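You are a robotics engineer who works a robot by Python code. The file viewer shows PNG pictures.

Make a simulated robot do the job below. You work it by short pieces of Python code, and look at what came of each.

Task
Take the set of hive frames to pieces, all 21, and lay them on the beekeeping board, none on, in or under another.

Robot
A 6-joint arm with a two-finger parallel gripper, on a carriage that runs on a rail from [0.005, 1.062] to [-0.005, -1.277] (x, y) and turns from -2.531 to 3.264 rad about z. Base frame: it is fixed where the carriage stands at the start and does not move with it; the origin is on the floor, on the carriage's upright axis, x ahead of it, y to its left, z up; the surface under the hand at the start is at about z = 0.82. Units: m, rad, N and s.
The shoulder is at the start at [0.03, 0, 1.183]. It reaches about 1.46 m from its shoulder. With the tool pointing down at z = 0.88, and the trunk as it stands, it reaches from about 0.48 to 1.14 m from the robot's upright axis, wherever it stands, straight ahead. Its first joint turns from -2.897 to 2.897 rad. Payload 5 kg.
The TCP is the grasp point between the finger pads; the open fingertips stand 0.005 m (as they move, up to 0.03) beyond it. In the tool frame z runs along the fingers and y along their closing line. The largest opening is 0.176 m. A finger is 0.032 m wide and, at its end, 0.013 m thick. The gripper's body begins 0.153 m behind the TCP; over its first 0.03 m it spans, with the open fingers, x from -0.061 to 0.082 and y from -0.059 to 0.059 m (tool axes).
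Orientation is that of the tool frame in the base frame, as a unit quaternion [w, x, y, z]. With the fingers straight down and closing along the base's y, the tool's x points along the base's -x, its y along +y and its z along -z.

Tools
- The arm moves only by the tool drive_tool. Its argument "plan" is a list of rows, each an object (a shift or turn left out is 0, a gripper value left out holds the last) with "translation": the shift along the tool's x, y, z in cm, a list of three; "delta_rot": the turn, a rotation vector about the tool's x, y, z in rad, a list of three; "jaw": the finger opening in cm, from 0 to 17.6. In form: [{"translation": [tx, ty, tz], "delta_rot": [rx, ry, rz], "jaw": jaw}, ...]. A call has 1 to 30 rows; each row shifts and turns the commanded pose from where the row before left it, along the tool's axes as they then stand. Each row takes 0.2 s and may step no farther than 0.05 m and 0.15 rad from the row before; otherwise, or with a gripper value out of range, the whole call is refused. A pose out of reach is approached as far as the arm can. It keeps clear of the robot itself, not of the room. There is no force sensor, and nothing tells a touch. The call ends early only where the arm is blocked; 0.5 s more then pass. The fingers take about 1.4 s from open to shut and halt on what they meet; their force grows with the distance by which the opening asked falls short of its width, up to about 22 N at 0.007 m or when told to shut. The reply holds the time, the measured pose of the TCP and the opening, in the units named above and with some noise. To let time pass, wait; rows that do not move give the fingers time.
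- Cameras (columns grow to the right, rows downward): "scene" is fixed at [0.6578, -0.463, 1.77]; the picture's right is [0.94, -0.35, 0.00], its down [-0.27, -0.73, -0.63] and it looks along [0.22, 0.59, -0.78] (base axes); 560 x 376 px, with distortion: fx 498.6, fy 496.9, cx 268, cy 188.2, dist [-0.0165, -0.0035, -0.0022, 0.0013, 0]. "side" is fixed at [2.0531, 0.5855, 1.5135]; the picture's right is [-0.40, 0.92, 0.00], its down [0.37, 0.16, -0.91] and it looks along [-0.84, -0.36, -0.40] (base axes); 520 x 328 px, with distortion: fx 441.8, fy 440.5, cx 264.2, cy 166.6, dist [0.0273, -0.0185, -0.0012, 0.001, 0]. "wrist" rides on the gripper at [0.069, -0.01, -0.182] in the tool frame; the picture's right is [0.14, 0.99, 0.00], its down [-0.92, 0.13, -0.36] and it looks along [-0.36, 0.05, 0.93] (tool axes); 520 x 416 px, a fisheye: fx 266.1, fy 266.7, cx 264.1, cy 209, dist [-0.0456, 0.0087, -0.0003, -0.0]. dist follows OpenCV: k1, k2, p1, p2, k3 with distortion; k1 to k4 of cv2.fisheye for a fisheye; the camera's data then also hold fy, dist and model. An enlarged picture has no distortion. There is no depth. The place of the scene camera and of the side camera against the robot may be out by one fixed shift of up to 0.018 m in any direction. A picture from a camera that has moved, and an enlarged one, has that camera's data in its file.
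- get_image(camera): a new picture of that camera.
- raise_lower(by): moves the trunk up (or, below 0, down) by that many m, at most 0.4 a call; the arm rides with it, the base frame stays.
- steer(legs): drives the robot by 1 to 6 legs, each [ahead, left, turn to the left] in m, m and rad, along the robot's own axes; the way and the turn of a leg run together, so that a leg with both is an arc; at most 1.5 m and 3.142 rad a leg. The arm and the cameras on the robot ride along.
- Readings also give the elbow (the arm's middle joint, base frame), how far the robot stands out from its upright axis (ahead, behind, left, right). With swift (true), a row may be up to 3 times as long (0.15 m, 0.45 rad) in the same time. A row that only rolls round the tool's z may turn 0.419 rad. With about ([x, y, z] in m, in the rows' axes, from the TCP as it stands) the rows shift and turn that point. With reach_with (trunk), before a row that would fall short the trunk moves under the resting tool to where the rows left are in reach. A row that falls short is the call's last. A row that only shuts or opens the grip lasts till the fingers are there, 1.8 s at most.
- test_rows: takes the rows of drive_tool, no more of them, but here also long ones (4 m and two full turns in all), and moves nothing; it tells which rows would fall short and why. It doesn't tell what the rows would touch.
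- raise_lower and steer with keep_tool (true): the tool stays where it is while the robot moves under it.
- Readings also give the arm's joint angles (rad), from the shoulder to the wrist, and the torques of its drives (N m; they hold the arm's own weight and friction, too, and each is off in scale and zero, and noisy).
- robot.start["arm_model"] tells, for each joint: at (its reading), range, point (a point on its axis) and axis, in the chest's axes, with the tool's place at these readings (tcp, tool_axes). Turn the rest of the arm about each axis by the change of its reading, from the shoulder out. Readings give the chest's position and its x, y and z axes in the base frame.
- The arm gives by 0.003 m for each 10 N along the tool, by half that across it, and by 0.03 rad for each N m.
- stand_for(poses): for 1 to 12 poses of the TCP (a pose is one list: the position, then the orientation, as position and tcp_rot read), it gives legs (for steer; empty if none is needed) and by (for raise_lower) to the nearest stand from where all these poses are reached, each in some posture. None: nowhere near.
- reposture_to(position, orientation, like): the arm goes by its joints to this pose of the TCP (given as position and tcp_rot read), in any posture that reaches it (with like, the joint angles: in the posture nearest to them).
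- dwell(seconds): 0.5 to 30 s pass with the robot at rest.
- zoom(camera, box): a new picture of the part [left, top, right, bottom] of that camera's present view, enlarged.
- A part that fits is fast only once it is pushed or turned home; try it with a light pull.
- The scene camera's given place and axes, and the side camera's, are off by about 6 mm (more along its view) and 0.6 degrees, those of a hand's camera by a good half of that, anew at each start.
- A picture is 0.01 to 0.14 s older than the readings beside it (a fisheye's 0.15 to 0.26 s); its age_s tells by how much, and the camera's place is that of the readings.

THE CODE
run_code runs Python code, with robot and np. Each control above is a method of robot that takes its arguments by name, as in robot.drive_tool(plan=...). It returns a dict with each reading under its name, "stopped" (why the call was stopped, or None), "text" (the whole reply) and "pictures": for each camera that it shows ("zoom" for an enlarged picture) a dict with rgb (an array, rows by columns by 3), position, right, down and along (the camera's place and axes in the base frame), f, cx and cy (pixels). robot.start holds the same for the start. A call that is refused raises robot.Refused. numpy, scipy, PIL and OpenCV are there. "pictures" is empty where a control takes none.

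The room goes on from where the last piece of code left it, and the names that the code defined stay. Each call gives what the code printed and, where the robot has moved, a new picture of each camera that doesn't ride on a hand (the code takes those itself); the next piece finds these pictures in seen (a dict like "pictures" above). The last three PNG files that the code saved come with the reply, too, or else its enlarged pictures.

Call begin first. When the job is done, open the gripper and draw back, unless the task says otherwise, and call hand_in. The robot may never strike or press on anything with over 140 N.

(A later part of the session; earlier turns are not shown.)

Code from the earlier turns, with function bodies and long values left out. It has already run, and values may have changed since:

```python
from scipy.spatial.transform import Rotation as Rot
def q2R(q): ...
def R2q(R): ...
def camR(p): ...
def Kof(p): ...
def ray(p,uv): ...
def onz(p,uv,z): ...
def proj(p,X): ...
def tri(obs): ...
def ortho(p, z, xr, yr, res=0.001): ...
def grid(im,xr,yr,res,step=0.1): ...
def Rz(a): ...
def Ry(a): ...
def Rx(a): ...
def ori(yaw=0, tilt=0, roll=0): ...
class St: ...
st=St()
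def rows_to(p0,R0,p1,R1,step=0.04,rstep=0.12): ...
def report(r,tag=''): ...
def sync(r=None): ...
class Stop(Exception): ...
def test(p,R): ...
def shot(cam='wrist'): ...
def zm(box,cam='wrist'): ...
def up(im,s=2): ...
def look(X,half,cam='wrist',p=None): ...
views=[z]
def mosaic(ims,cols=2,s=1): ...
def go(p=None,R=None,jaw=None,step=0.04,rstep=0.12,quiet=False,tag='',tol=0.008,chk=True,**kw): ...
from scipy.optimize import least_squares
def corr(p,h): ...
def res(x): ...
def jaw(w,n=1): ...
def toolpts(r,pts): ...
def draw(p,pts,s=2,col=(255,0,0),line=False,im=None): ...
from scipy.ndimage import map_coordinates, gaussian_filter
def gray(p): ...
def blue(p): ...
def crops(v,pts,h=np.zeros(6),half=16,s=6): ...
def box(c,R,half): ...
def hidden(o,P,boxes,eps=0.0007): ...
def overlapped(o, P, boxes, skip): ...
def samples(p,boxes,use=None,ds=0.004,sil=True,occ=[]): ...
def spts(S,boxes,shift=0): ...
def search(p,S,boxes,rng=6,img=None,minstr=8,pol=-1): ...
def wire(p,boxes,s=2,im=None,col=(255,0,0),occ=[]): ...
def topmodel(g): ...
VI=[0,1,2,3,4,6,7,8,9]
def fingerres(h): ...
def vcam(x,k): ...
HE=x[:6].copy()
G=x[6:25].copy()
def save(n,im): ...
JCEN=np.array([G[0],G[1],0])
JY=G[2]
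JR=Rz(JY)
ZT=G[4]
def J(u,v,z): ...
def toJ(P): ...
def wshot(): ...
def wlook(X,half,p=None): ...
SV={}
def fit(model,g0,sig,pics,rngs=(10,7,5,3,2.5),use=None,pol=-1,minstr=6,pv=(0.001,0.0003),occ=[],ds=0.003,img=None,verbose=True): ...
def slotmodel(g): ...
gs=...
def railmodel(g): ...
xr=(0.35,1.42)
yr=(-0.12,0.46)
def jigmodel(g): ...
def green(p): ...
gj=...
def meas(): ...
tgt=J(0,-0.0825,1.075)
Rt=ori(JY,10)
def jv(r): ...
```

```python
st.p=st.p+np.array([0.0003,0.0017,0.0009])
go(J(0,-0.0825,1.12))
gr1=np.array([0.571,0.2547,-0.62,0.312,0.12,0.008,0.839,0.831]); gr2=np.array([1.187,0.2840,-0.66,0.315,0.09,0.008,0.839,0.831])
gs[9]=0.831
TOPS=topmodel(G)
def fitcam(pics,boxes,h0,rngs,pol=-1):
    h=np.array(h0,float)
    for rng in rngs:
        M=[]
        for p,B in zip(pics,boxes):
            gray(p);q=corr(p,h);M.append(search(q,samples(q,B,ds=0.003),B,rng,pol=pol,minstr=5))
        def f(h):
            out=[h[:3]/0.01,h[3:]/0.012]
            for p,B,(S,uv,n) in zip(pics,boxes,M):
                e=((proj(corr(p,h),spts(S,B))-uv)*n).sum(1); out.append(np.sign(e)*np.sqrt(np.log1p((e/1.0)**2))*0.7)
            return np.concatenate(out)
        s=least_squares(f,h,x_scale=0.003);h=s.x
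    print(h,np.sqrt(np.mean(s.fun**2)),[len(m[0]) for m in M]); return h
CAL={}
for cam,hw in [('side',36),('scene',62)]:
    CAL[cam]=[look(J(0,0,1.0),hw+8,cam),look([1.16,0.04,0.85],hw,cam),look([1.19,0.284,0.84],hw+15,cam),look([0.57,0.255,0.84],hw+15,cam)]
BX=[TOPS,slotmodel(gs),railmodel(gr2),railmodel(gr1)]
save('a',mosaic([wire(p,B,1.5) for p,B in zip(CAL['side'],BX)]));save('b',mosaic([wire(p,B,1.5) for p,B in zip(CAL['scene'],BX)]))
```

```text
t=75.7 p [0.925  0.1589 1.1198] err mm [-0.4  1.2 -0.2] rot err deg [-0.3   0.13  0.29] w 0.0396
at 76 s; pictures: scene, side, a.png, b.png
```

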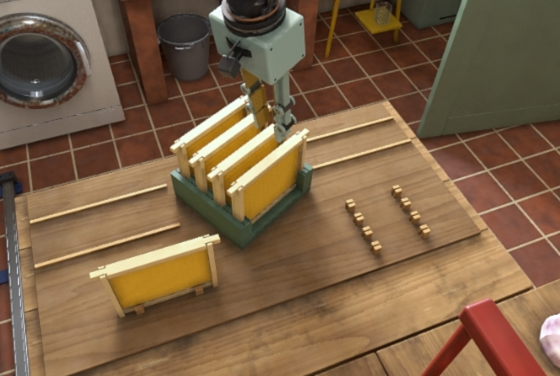

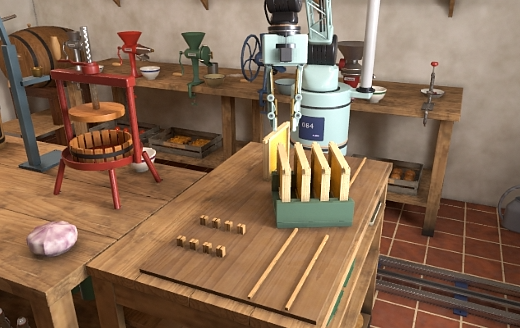

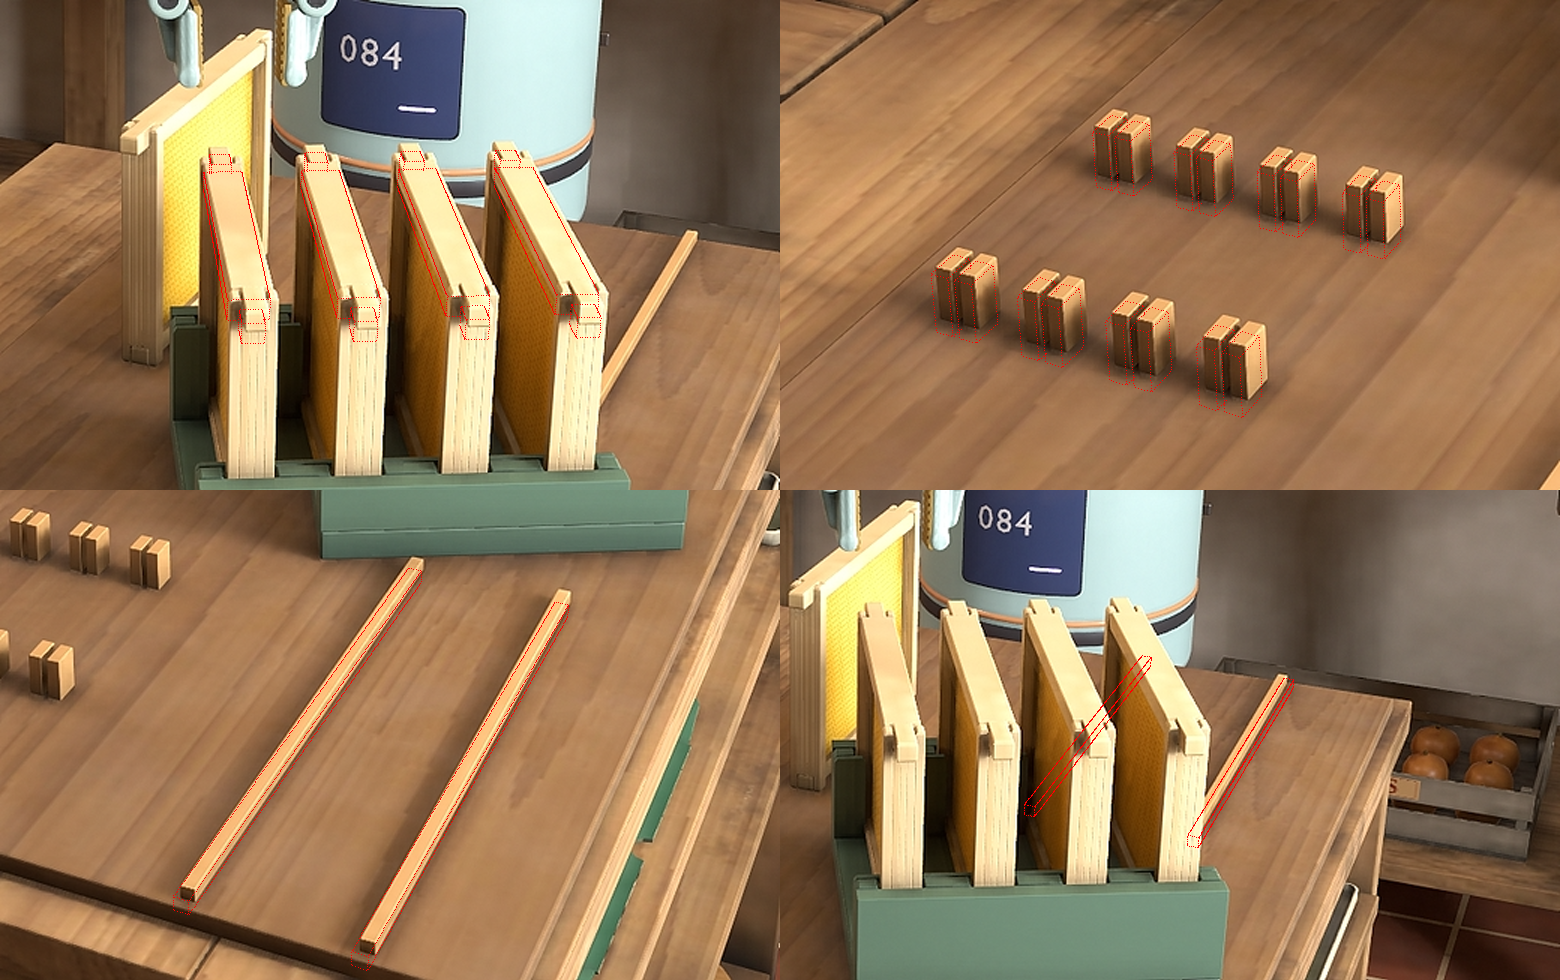

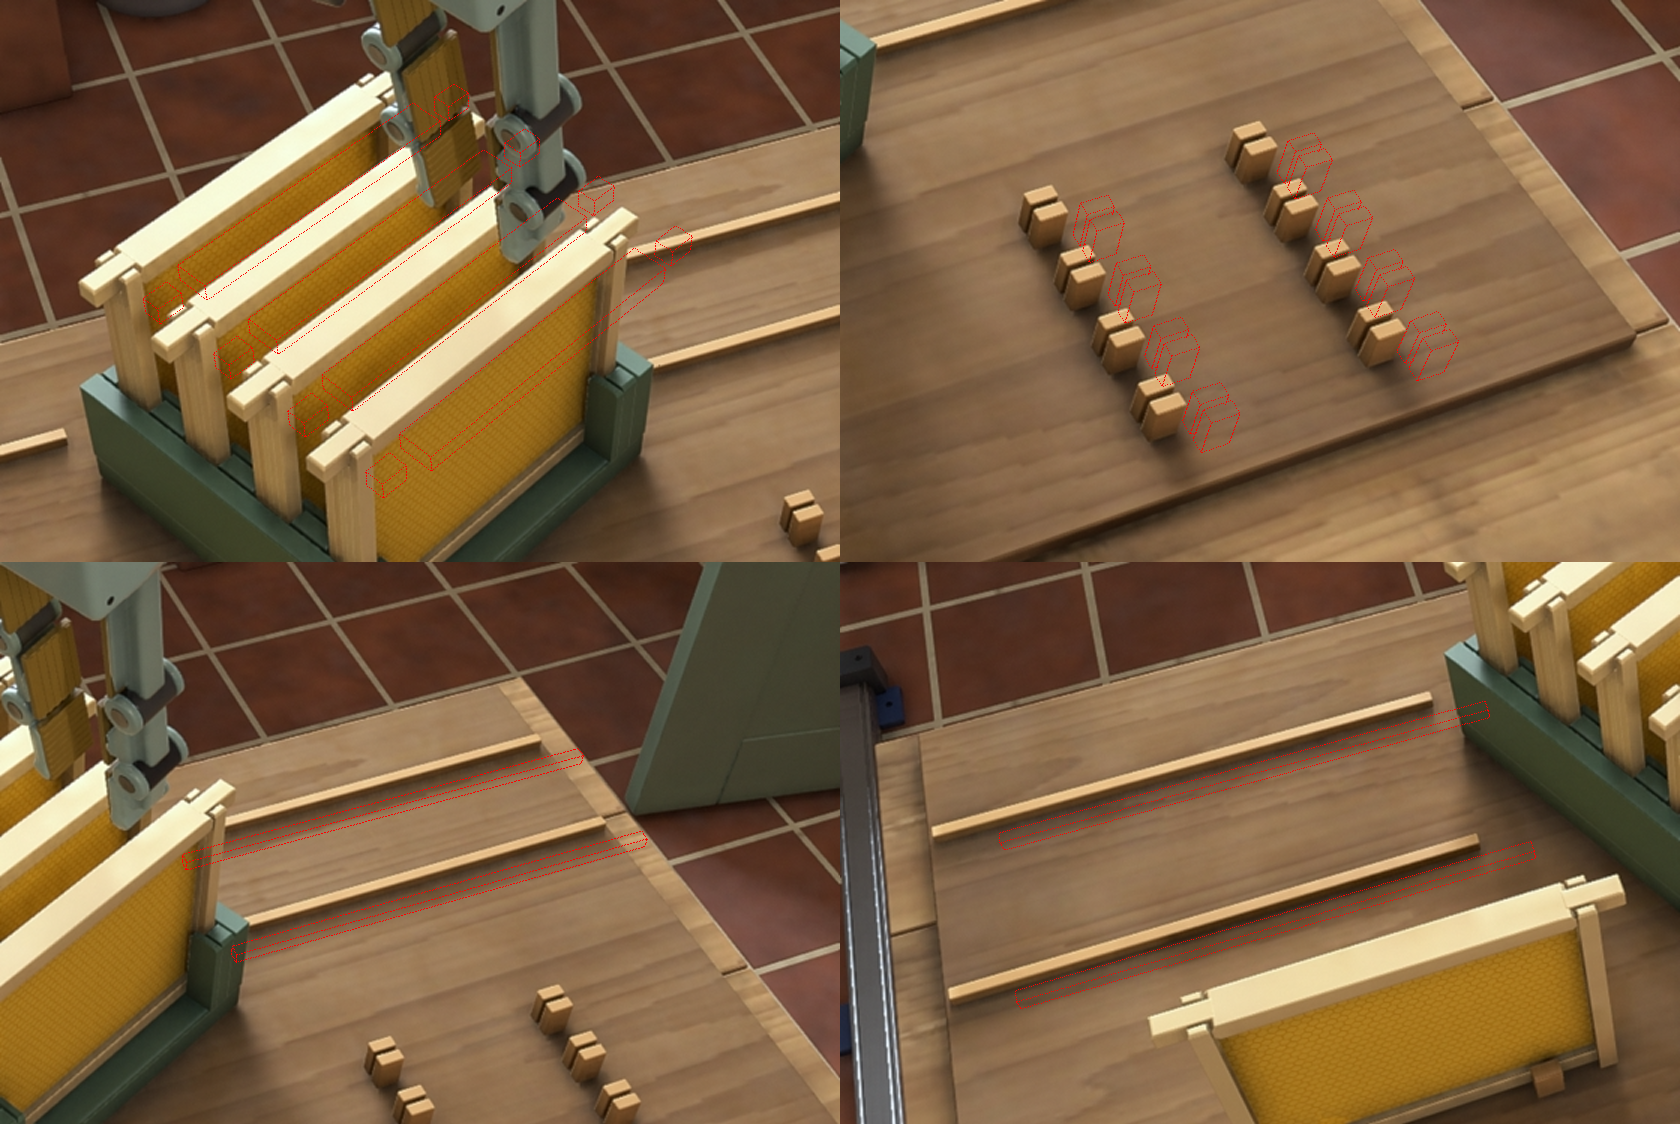

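```python
def initcam(items):
    def f(h): return np.r_[np.concatenate([proj(corr(p,h),X)[0]-uv for p,X,uv in items]),h[:3]/0.01,h[3:]/0.012]
    return least_squares(f,np.zeros(6),x_scale=0.003).x
def shifted(p,X,d): return (p,X,proj(p,X)[0]+np.array(d)/1.5)
c=CAL['scene']
h0=initcam([shifted(c[0],J(-0.116,-0.0825,1.01),(-59,-18)),shifted(c[0],J(0.116,-0.0825,1.01),(-54,-19)),shifted(c[1],[1.1,-0.02,0.858],(-55,-9)),shifted(c[1],[1.22,0.1,0.858],(-55,-11)),shifted(c[3],[0.415,0.196,0.839],(-68,-10)),shifted(c[3],[0.727,0.193,0.839],(-56,-10))])
HC={}
HC['scene']=fitcam(c,BX,h0,(5,4,3,2))
c=CAL['side']
h0=initcam([shifted(c[0],J(0.116,-0.0825,1.01),(3,-10)),shifted(c[0],J(-0.116,0.0825,1.01),(1,-6)),shifted(c[1],[1.1,-0.02,0.858],(5,-12)),shifted(c[1],[1.22,0.1,0.858],(7,-15)),shifted(c[2],[1.344,0.328,0.839],(7,-14))])
HC['side']=fitcam(c[:3],BX[:3],h0,(4,3,2))
def flook(X,half,cam): return corr(look(X,half,cam),HC[cam])
def fingers(p,R,w,tip=0.0297):
    B=[]
    for s in(-1,1):
        B.append(box(p+R@[0,s*(w/2+0.0065),tip-0.022],R,[0.016,0.0065,0.022]))
    return B
p,R,r=meas()
FB=fingers(p,R,r['width'])
a=flook(p-[0,0,0.02],22,'side');b=flook(p-[0,0,0.02],32,'scene')
save('a',mosaic([wire(corr(CAL['side'][0],HC['side']),TOPS,1.5),wire(corr(CAL['side'][1],HC['side']),BX[1],1.5),wire(a,FB,1.5),wire(b,FB,1.5)]))
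```

```text
[ 0.0054 -0.011  -0.0029  0.0194  0.0006  0.0208] 0.28749092920396924 [512, 122, 187, 240]
[-0.004  -0.0122  0.0006 -0.0165  0.0114 -0.0005] 0.3198053525407246 [522, 93, 432]
at 76 s; pictures: scene, side, a.png
```

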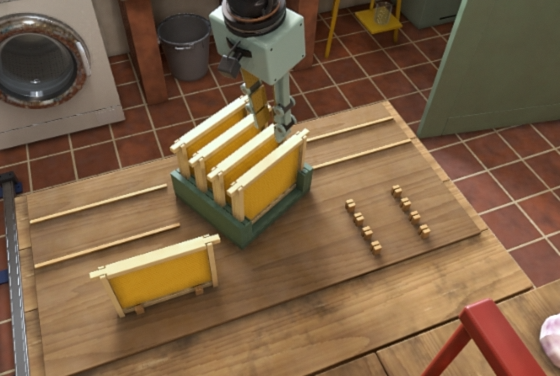

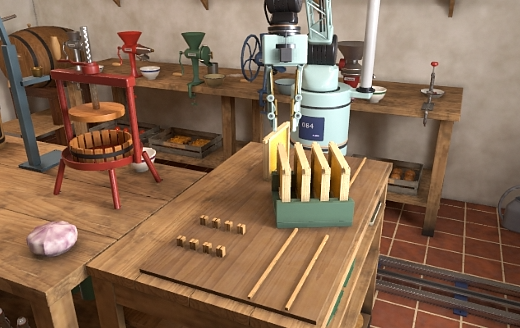

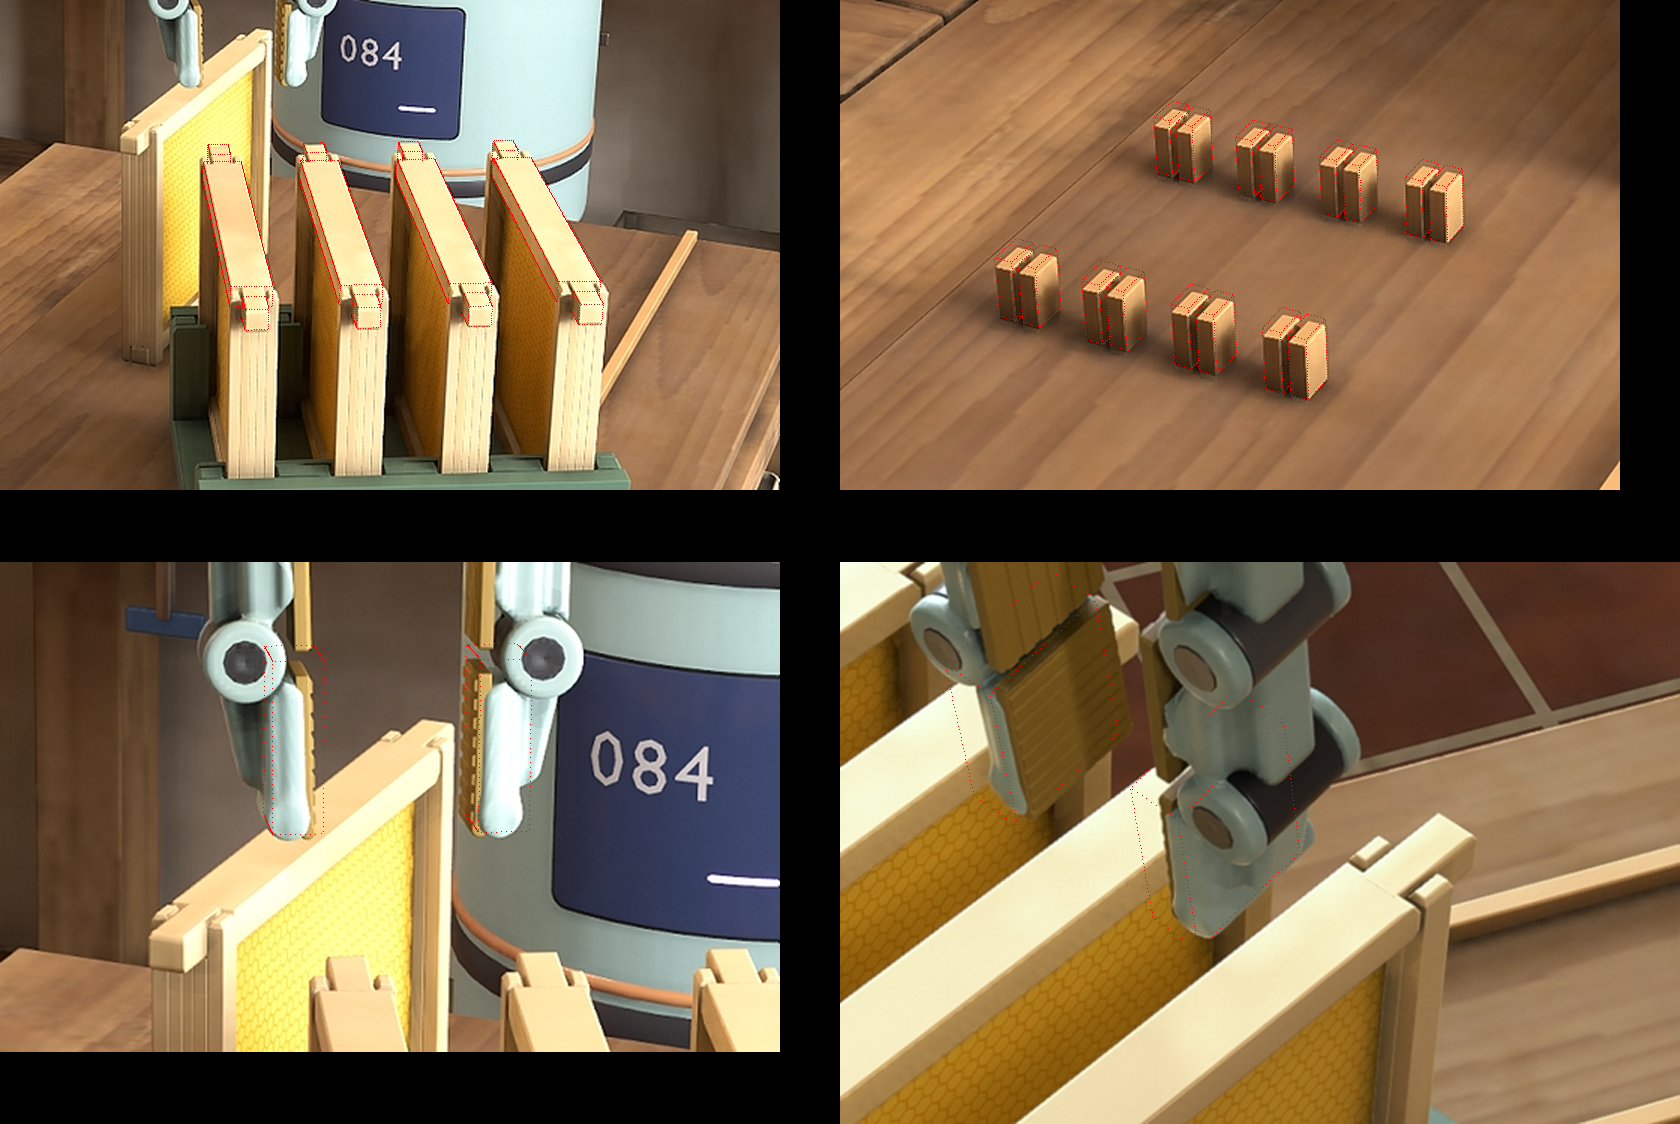

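```python
TIP=0.0297
def tcp_for(tip,R): return np.array(tip)-R[:,2]*TIP
rng_=np.random.default_rng(0)
def fine(p,R,tol=(0.0012,0.0005,0.0007),rtol=0.35,n=14,axes=None,verbose=True,pt=0.0):
    # tol along (heading, closing line, vertical); nudges until the reading is within it
    p=np.array(p,float); y=R[:,1].copy(); y[2]=0; y/=np.linalg.norm(y)
    A=np.array([np.cross(y,[0,0,1]),y,[0,0,1]]) if axes is None else axes
    if np.linalg.norm(st.p-p)>1e-6 or np.abs(st.R-R).max()>1e-6: go(p,R,step=0.008,rstep=0.04,quiet=True)
    for i in range(n):
        pm,Rm,r=meas(); e=p+R[:,2]*pt-pm-Rm[:,2]*pt; er=Rot.from_matrix(R@Rm.T).as_rotvec()
        if np.all(np.abs(A@e)<tol) and np.degrees(np.linalg.norm(er))<rtol: break
        if i==n-1: print('  fine: not settled'); break
        e=p-pm
        if np.linalg.norm(e)>0.007: raise Stop('fine: large error %s'%e)
        k=0.7 if i<2 else 0.5
        d=e*k
        if np.linalg.norm(d)<0.0006: d=d/np.linalg.norm(d)*0.0006
        Rn=Rot.from_rotvec(er*0.6).as_matrix()@st.R if np.degrees(np.linalg.norm(er))>rtol*0.7 else st.R
        go(st.p+d,Rn,quiet=True,chk=False,tol=0.012); st.p=p.copy(); st.R=R.copy()
    if verbose: print('  fine n=%d err'%i,np.round(A@(pm-p)*1000,1),np.round(-np.degrees(er),2),'w',r['width'])
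    return r
VS=[-0.0825,-0.0275,0.0275,0.0825]
def views3(X,hw=(45,22,32),boxes=None,name='a'):
    w=wlook(X,hw[0]);a=flook(X,hw[1],'side');b=flook(X,hw[2],'scene')
    ims=[(wire(q,boxes,1) if boxes else q['rgb']) for q in (w,a,b)]
    if name: save(name,mosaic(ims,3))
    return w,a,b
Rg=ori(JY,10)
jaw(3.6)
go(tcp_for(J(0,VS[0],1.025),Rg),Rg,step=0.02)
fine(tcp_for(J(0,VS[0],1.025),Rg),Rg)
views3(J(0,VS[0],1.01),name='a')
fine(tcp_for(J(0,VS[0],1.0038),Rg),Rg)
_=views3(J(0,VS[0],1.01),name='b')
```

```text
t=78.0 p [0.9219 0.1559 1.0554] err mm [1.1 0.4 1.2] rot err deg [-0.06  0.1  -0.02] w 0.0366 
  fine n=2 err [-0.2 -0.2 -0.6] [-0.06  0.1  -0.02] w 0.0366
  fine n=1 err [ 0.9  0.4 -0.2] [-0.06  0.1  -0.02] w 0.0366
at 83 s; pictures: scene, side, a.png, b.png
```

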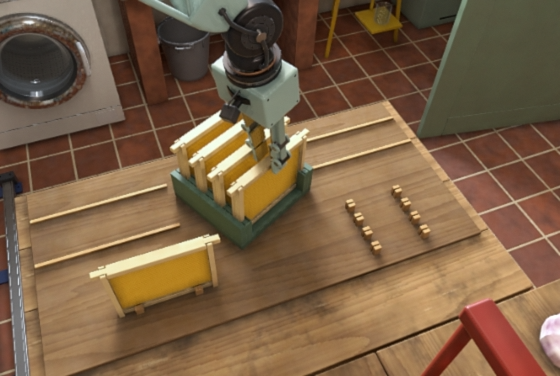

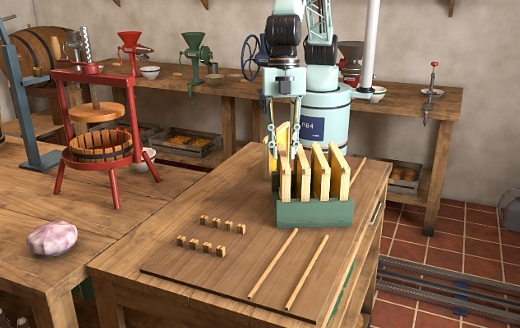

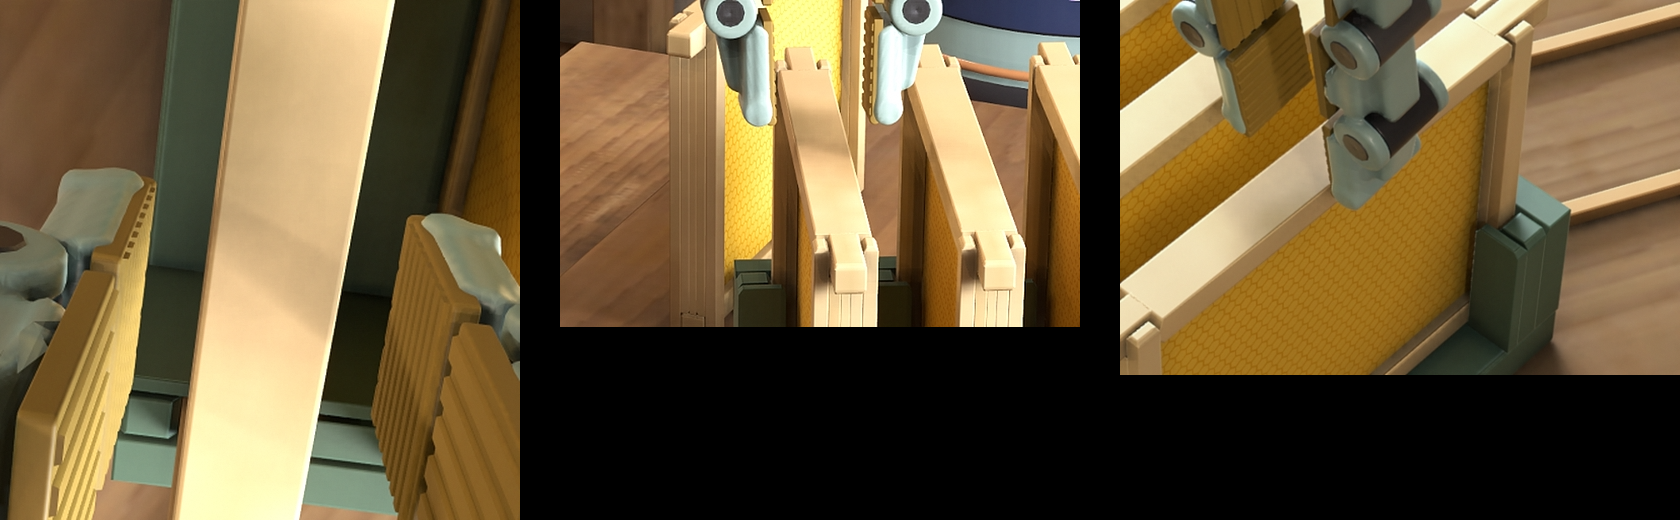

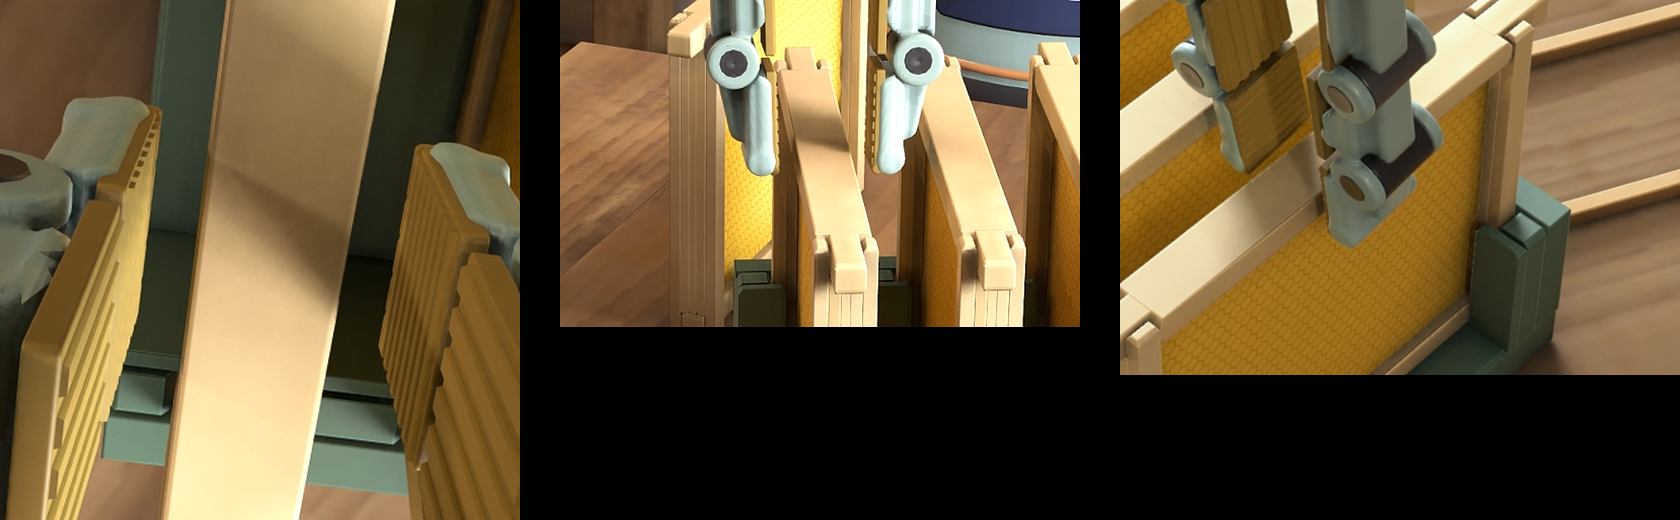

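```python
r=jaw(0); p,R,r=meas(); report(r); print(r['joint torques'])
views3(J(0,VS[0],1.01),name='a')
for i in range(5):
    r=go(st.p+[0,0,0.0015],chk=False); print(r['joint torques'])
_=views3(J(0,VS[0],1.0),hw=(110,50,65),name='b')
```

```text
t=84.7 p [0.9214 0.1562 1.0327] err mm [ 0.6  0.7 -0.3] rot err deg [-0.06  0.1  -0.02] w 0.022 
[-0.95, -56.6, 0.1, -19.74, 0.23, -0.7, 0.33]
 t=85.2 p [0.9206 0.1558 1.0342] err mm [-0.2  0.3 -0.3] rot err deg [-0.06  0.1  -0.02] w 0.022 
[0.13, -56.72, 0.23, -21.11, 0.15, -0.89, 0.41]
 t=85.7 p [0.9209 0.1548 1.036 ] err mm [ 0.1 -0.7 -0. ] rot err deg [-0.06  0.1  -0.02] w 0.022 
[-0.25, -55.59, 1.42, -21.41, 0.03, -0.85, 0.37]
 t=86.3 p [0.9205 0.1543 1.0387] err mm [-0.3 -1.2  1.2] rot err deg [-0.06  0.1  -0.02] w 0.022 
[-0.81, -54.15, 0.49, -20.88, 0.11, -0.98, 0.23]
 t=86.7 p [0.9211 0.1556 1.038 ] err mm [ 0.3  0.1 -1. ] rot err deg [-0.06  0.1  -0.02] w 0.022 
[-0.76, -55.98, -0.2, -20.63, 0.2, -1.09, 0.18]
 t=87.2 p [0.9209 0.1556 1.0405] err mm [ 0.1  0.1 -0. ] rot err deg [-0.06  0.1  -0.02] w 0.022 
[-1.54, -56.57, 1.01, -21.04, 0.0, -0.74, 0.27]
at 87 s; pictures: scene, side, a.png, b.png
```

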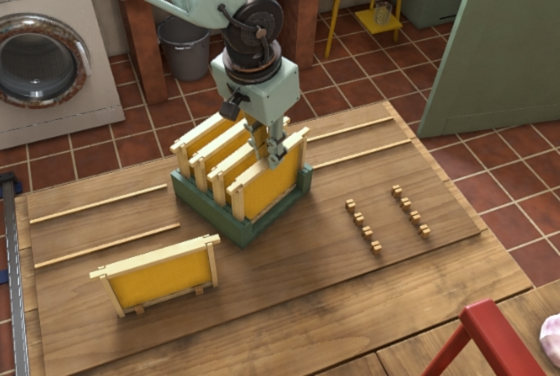

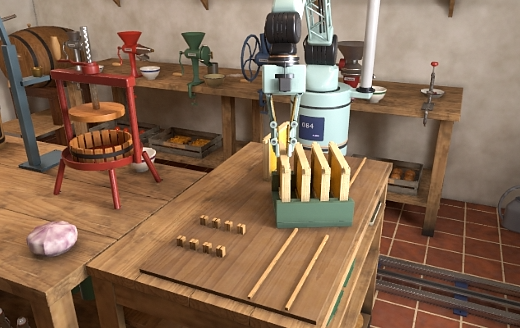

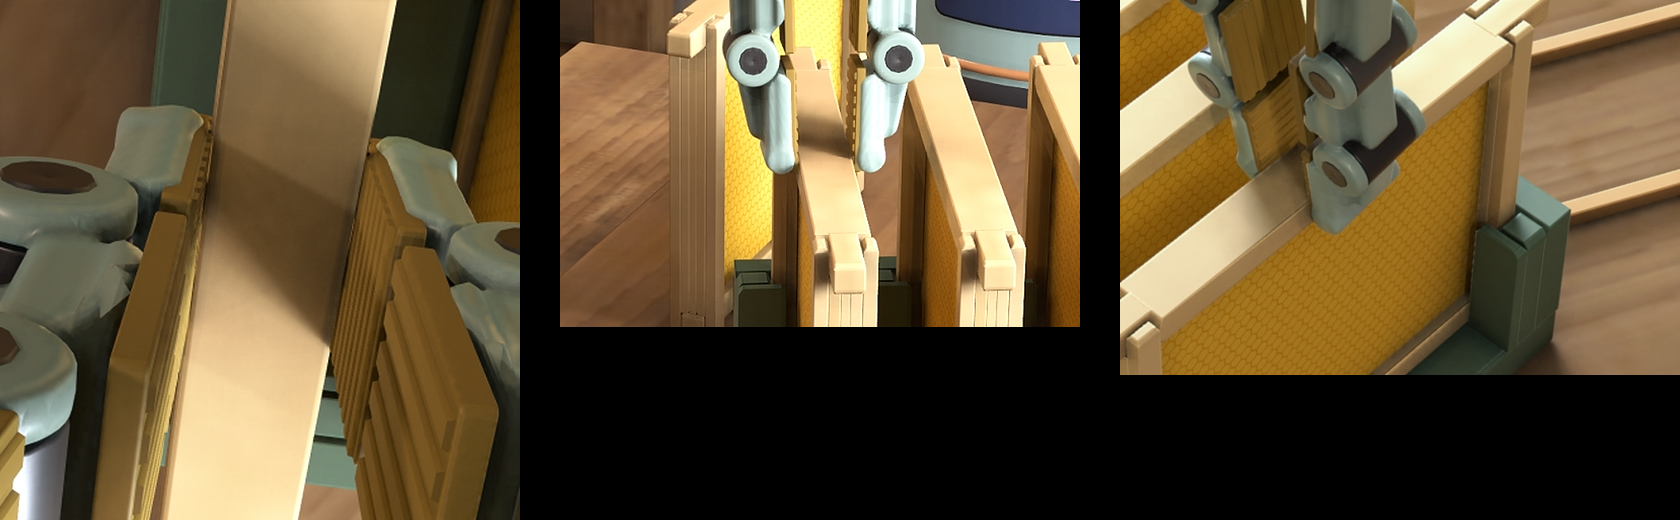

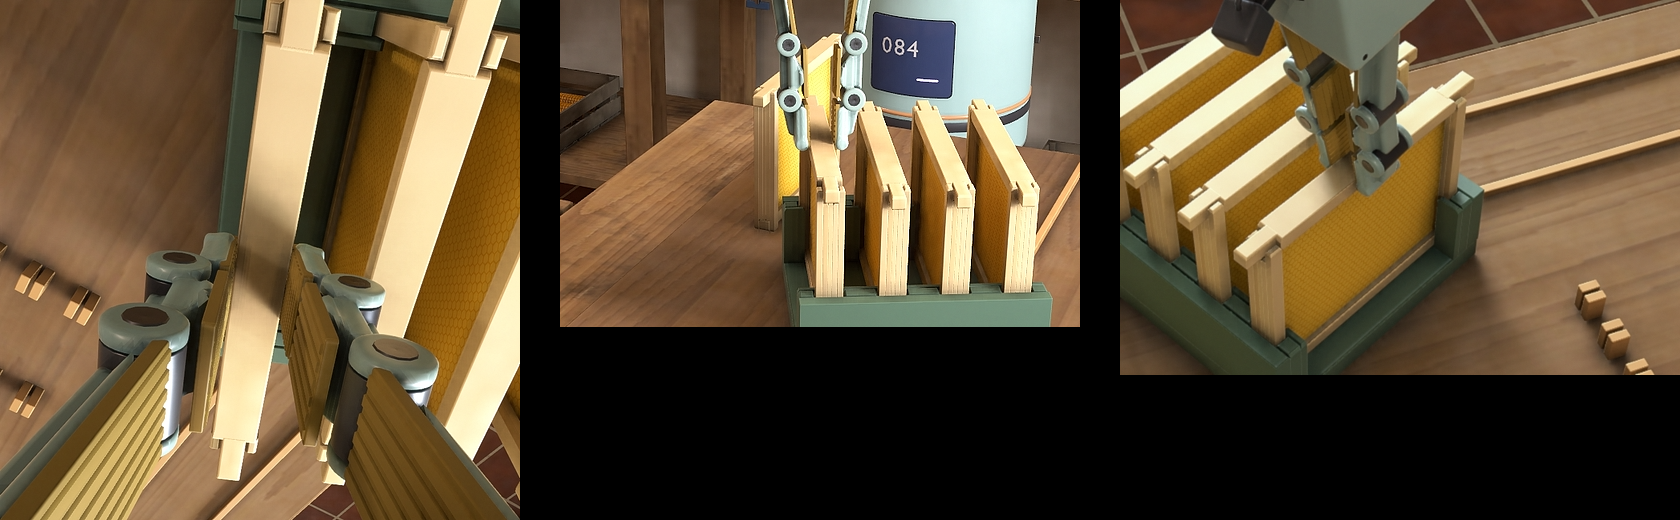

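```python
go(st.p+[0,0,0.02],step=0.005)
go(st.p+[0,0,0.05],step=0.02)
views3(J(0,VS[0],1.0),hw=(110,50,65),name='a')
r=robot.steer(legs=[[0,0.19,0]],keep_tool=True); print(r['text'])
p,R,r=meas(); report(r)
```

```text
t=88.6 p [0.9201 0.1547 1.0608] err mm [-0.7 -0.8  0.3] rot err deg [-0.06  0.1  -0.02] w 0.022 
 t=89.6 p [0.9205 0.1566 1.1087] err mm [-0.3  1.1 -1.8] rot err deg [-0.06  0.1  -0.02] w 0.022 
time: 93.9
position: [0.9209, 0.1538, 1.1081]
tcp_rot: [0.082, -0.222, 0.971, 0.017]
width: 0.022
joint angles: [0.068, 0.654, 0.0, 1.531, 0.11, 0.812, -0.588]
joint torques: [-0.85, -54.81, 0.49, -23.68, 0.05, -0.83, 0.39]
elbow: [0.4613, 0.1593, 1.672]
trunk travel left (down, up): [-0.15, 0.2]
robot x, y, heading: [0.0002, 0.187, -0.0]
stands out: [0.957, 0.247, 1.105, 1.696]
chest position: [0.0008, 0.1878, 1.1836]
chest axes: [[1.0, 0.0005, -0.0001], [-0.0005, 1.0, 0.0], [0.0001, 0.0, 1.0]]
 t=94.4 p [0.9209 0.1541 1.1083] err mm [ 0.1 -1.4 -2.2] rot err deg [-0.34  0.27  0.07] w 0.022
at 94 s; pictures: scene, side, a.png
```

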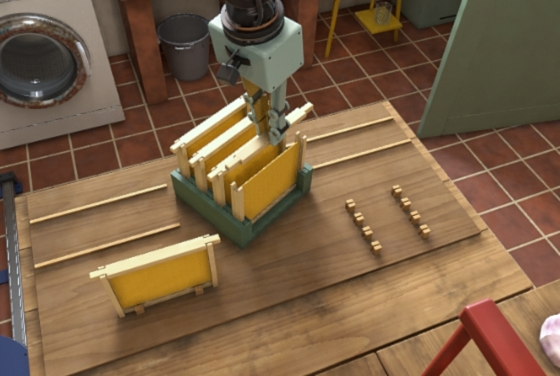

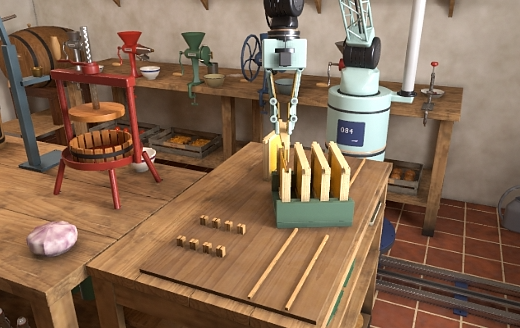

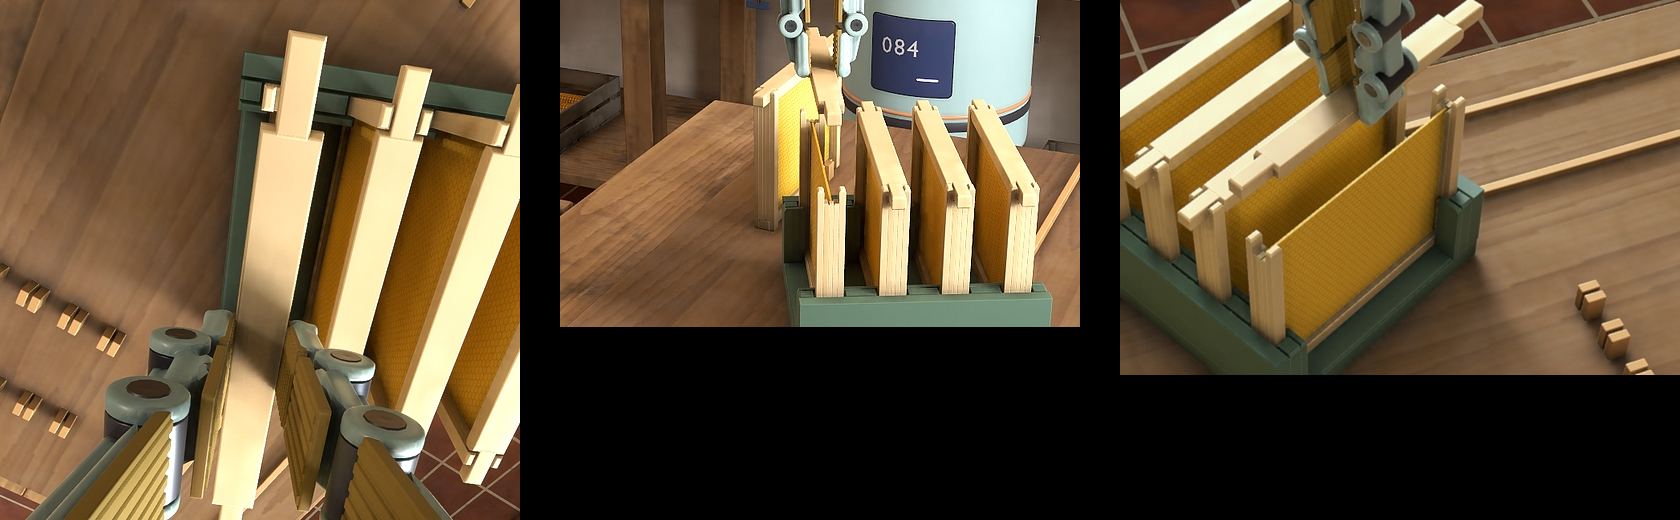

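```python
sync()
BY=-0.65; ZB=0.831
Rp=ori(BY,10)
def tipgo(tip,R,**k): return go(tcp_for(tip,R),R,**k)
print(test(tcp_for([1.16,0.203,1.05],Rp),Rp))
tipgo([1.16,0.203,1.05],Rp,step=0.025)
tipgo([1.18,0.203,0.95],Rp,step=0.02)
tipgo([1.18,0.203,0.86],Rp,step=0.015)
fine(tcp_for([1.18,0.203,0.845],Rp),Rp,tol=(0.003,0.001,0.001))
_=views3([1.18,0.203,0.84],hw=(110,50,65),name='a')
```

```text
every row is in reach
 t=97.7 p [1.1546 0.2041 1.0789] err mm [-0.2  1.  -0.3] rot err deg [-0.07  0.02  0.18] w 0.022 
 t=99.9 p [1.1745 0.2028 0.9795] err mm [-0.3 -0.3  0.3] rot err deg [-0.07  0.02  0.18] w 0.022 
 t=101.5 p [1.1743 0.2029 0.8864] err mm [-0.5 -0.2 -2.8] rot err deg [-0.07  0.02  0.18] w 0.022 
  fine n=0 err [-2.5  0.5 -0.7] [-0.07  0.02  0.18] w 0.022
at 103 s; pictures: scene, side, a.png
```

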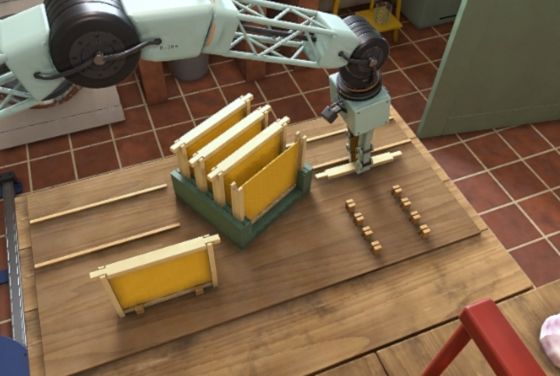

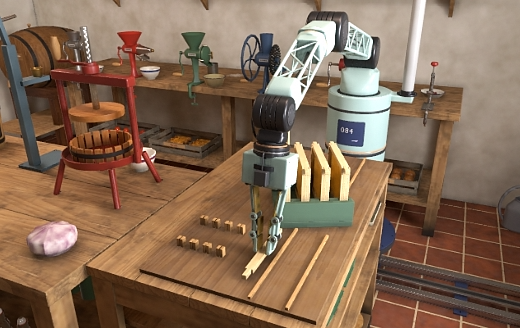

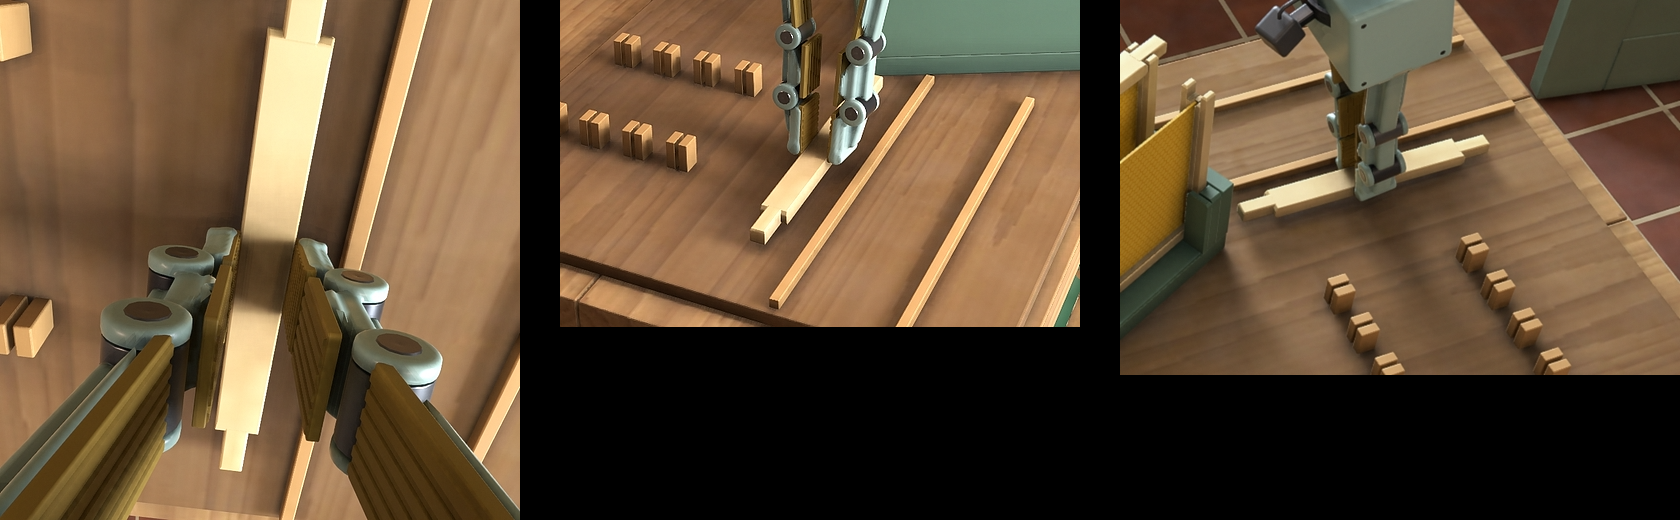

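```python
def tipz(r): return (np.array(r['position'])+q2R(r['tcp_rot'])[:,2]*TIP)
for z in [0.841,0.838,0.8365,0.835,0.8335,0.832,0.8305]:
    r=tipgo([1.18,0.203,z],Rp,quiet=True,chk=False); p,R,r=meas(); print(z,tipz(r),r['joint torques'],r['tcp_rot'])
    if tipz(r)[2]-z>0.002: break
```

```text
0.841 [1.1779 0.202  0.8402] [-1.37, -73.6, 0.62, -24.83, 0.07, -1.14, 0.25] [0.087, 0.004, 0.996, -0.001]
0.838 [1.1802 0.2019 0.8378] [-1.06, -73.84, 1.13, -21.88, -0.14, -1.62, 0.41] [0.087, 0.004, 0.996, -0.001]
0.8365 [1.1802 0.2019 0.8378] [-0.5, -67.51, 0.8, -22.46, 0.15, 0.08, 0.3] [0.087, 0.004, 0.996, -0.001]
0.835 [1.1802 0.2019 0.8378] [-1.52, -66.94, -0.27, -22.57, 0.15, 0.29, 0.19] [0.087, 0.004, 0.996, -0.001]
at 107 s; pictures: scene, side
```

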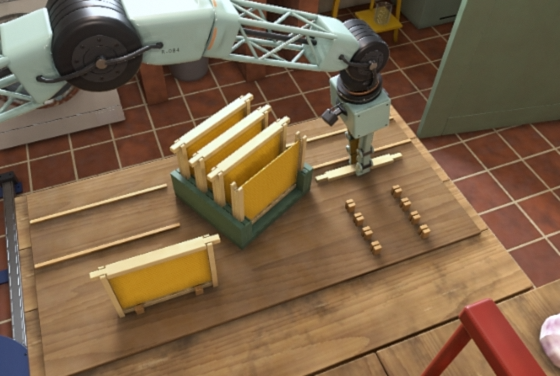

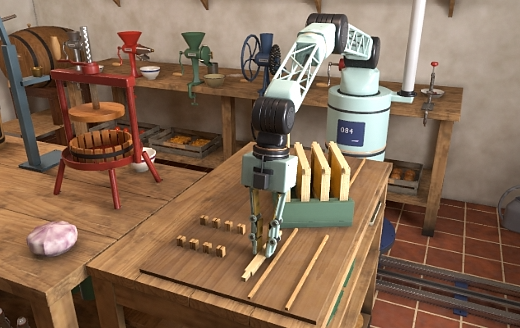

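```python
tipgo([1.18,0.203,0.8374],Rp,chk=False)
r=jaw(3.0); r=robot.dwell(seconds=0.5); print(r['width'],tipz(r))
tipgo([1.18,0.203,0.87],Rp,step=0.008)
tipgo([1.18,0.203,0.95],Rp,step=0.02); meas()
_=views3([1.18,0.203,0.84],hw=(110,50,65),name='a')
tipgo([1.15,0.203,1.06],Rp,step=0.025)
tipgo(J(0,VS[1],1.06),Rg,step=0.03); meas()
w=wlook(J(0,0,1.0),130)
def topsfit(pics,idx):
    def model(g):
        R=Rz(JY+g[2]);B=[]
        for i in idx:
            c=JCEN+[g[0],g[1],0]+R@[0,VS[i],0]; zt=ZT+g[3]
            B.append(box(c+[0,0,zt-0.0055],R,[0.0878,0.0107,0.0055]))
            for sg in(-1,1): B.append(box(c+R@[sg*0.1078,0,zt-0.0055],R,[0.008,0.00575,0.0055]))
        return B
    g=fit(model,[0,0,0,0],[.003,.003,.5,.002],pics,rngs=(6,4,3,2),pv=(1e-5,1e-5)); print('  du,dv',JR.T@[g[0],g[1],0]*1000)
    return g,model(g)
g,B=topsfit([w],[1,2,3]); save('b',wire(w,B))
```

```text
t=107.2 p [1.1753 0.2028 0.8671] err mm [ 0.5 -0.3  0.5] rot err deg [-0.07  0.02  0.18] w 0.022 
0.0301 [1.1789 0.2037 0.8369]
 t=109.9 p [1.1759 0.2036 0.8997] err mm [1.1 0.5 0.5] rot err deg [-0.07  0.02  0.18] w 0.0301 
 t=111.2 p [1.1732 0.2026 0.9797] err mm [-1.6 -0.5  0.5] rot err deg [-0.07  0.02  0.18] w 0.0301 
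 t=113.1 p [1.1463 0.2043 1.0908] err mm [1.5 1.2 1.6] rot err deg [-0.07 -0.21  0.07] w 0.0301 
 t=115.4 p [0.8961 0.2046 1.0894] err mm [-0.9 -0.5  0.2] rot err deg [-0.09 -0.38  0.18] w 0.0301 
fit [-0.0015  0.0005  0.0451  0.0002] n [382] rms 0.28
  du,dv [-1.0817  1.1218  0.    ]
at 116 s; pictures: scene, side, a.png, b.png
```

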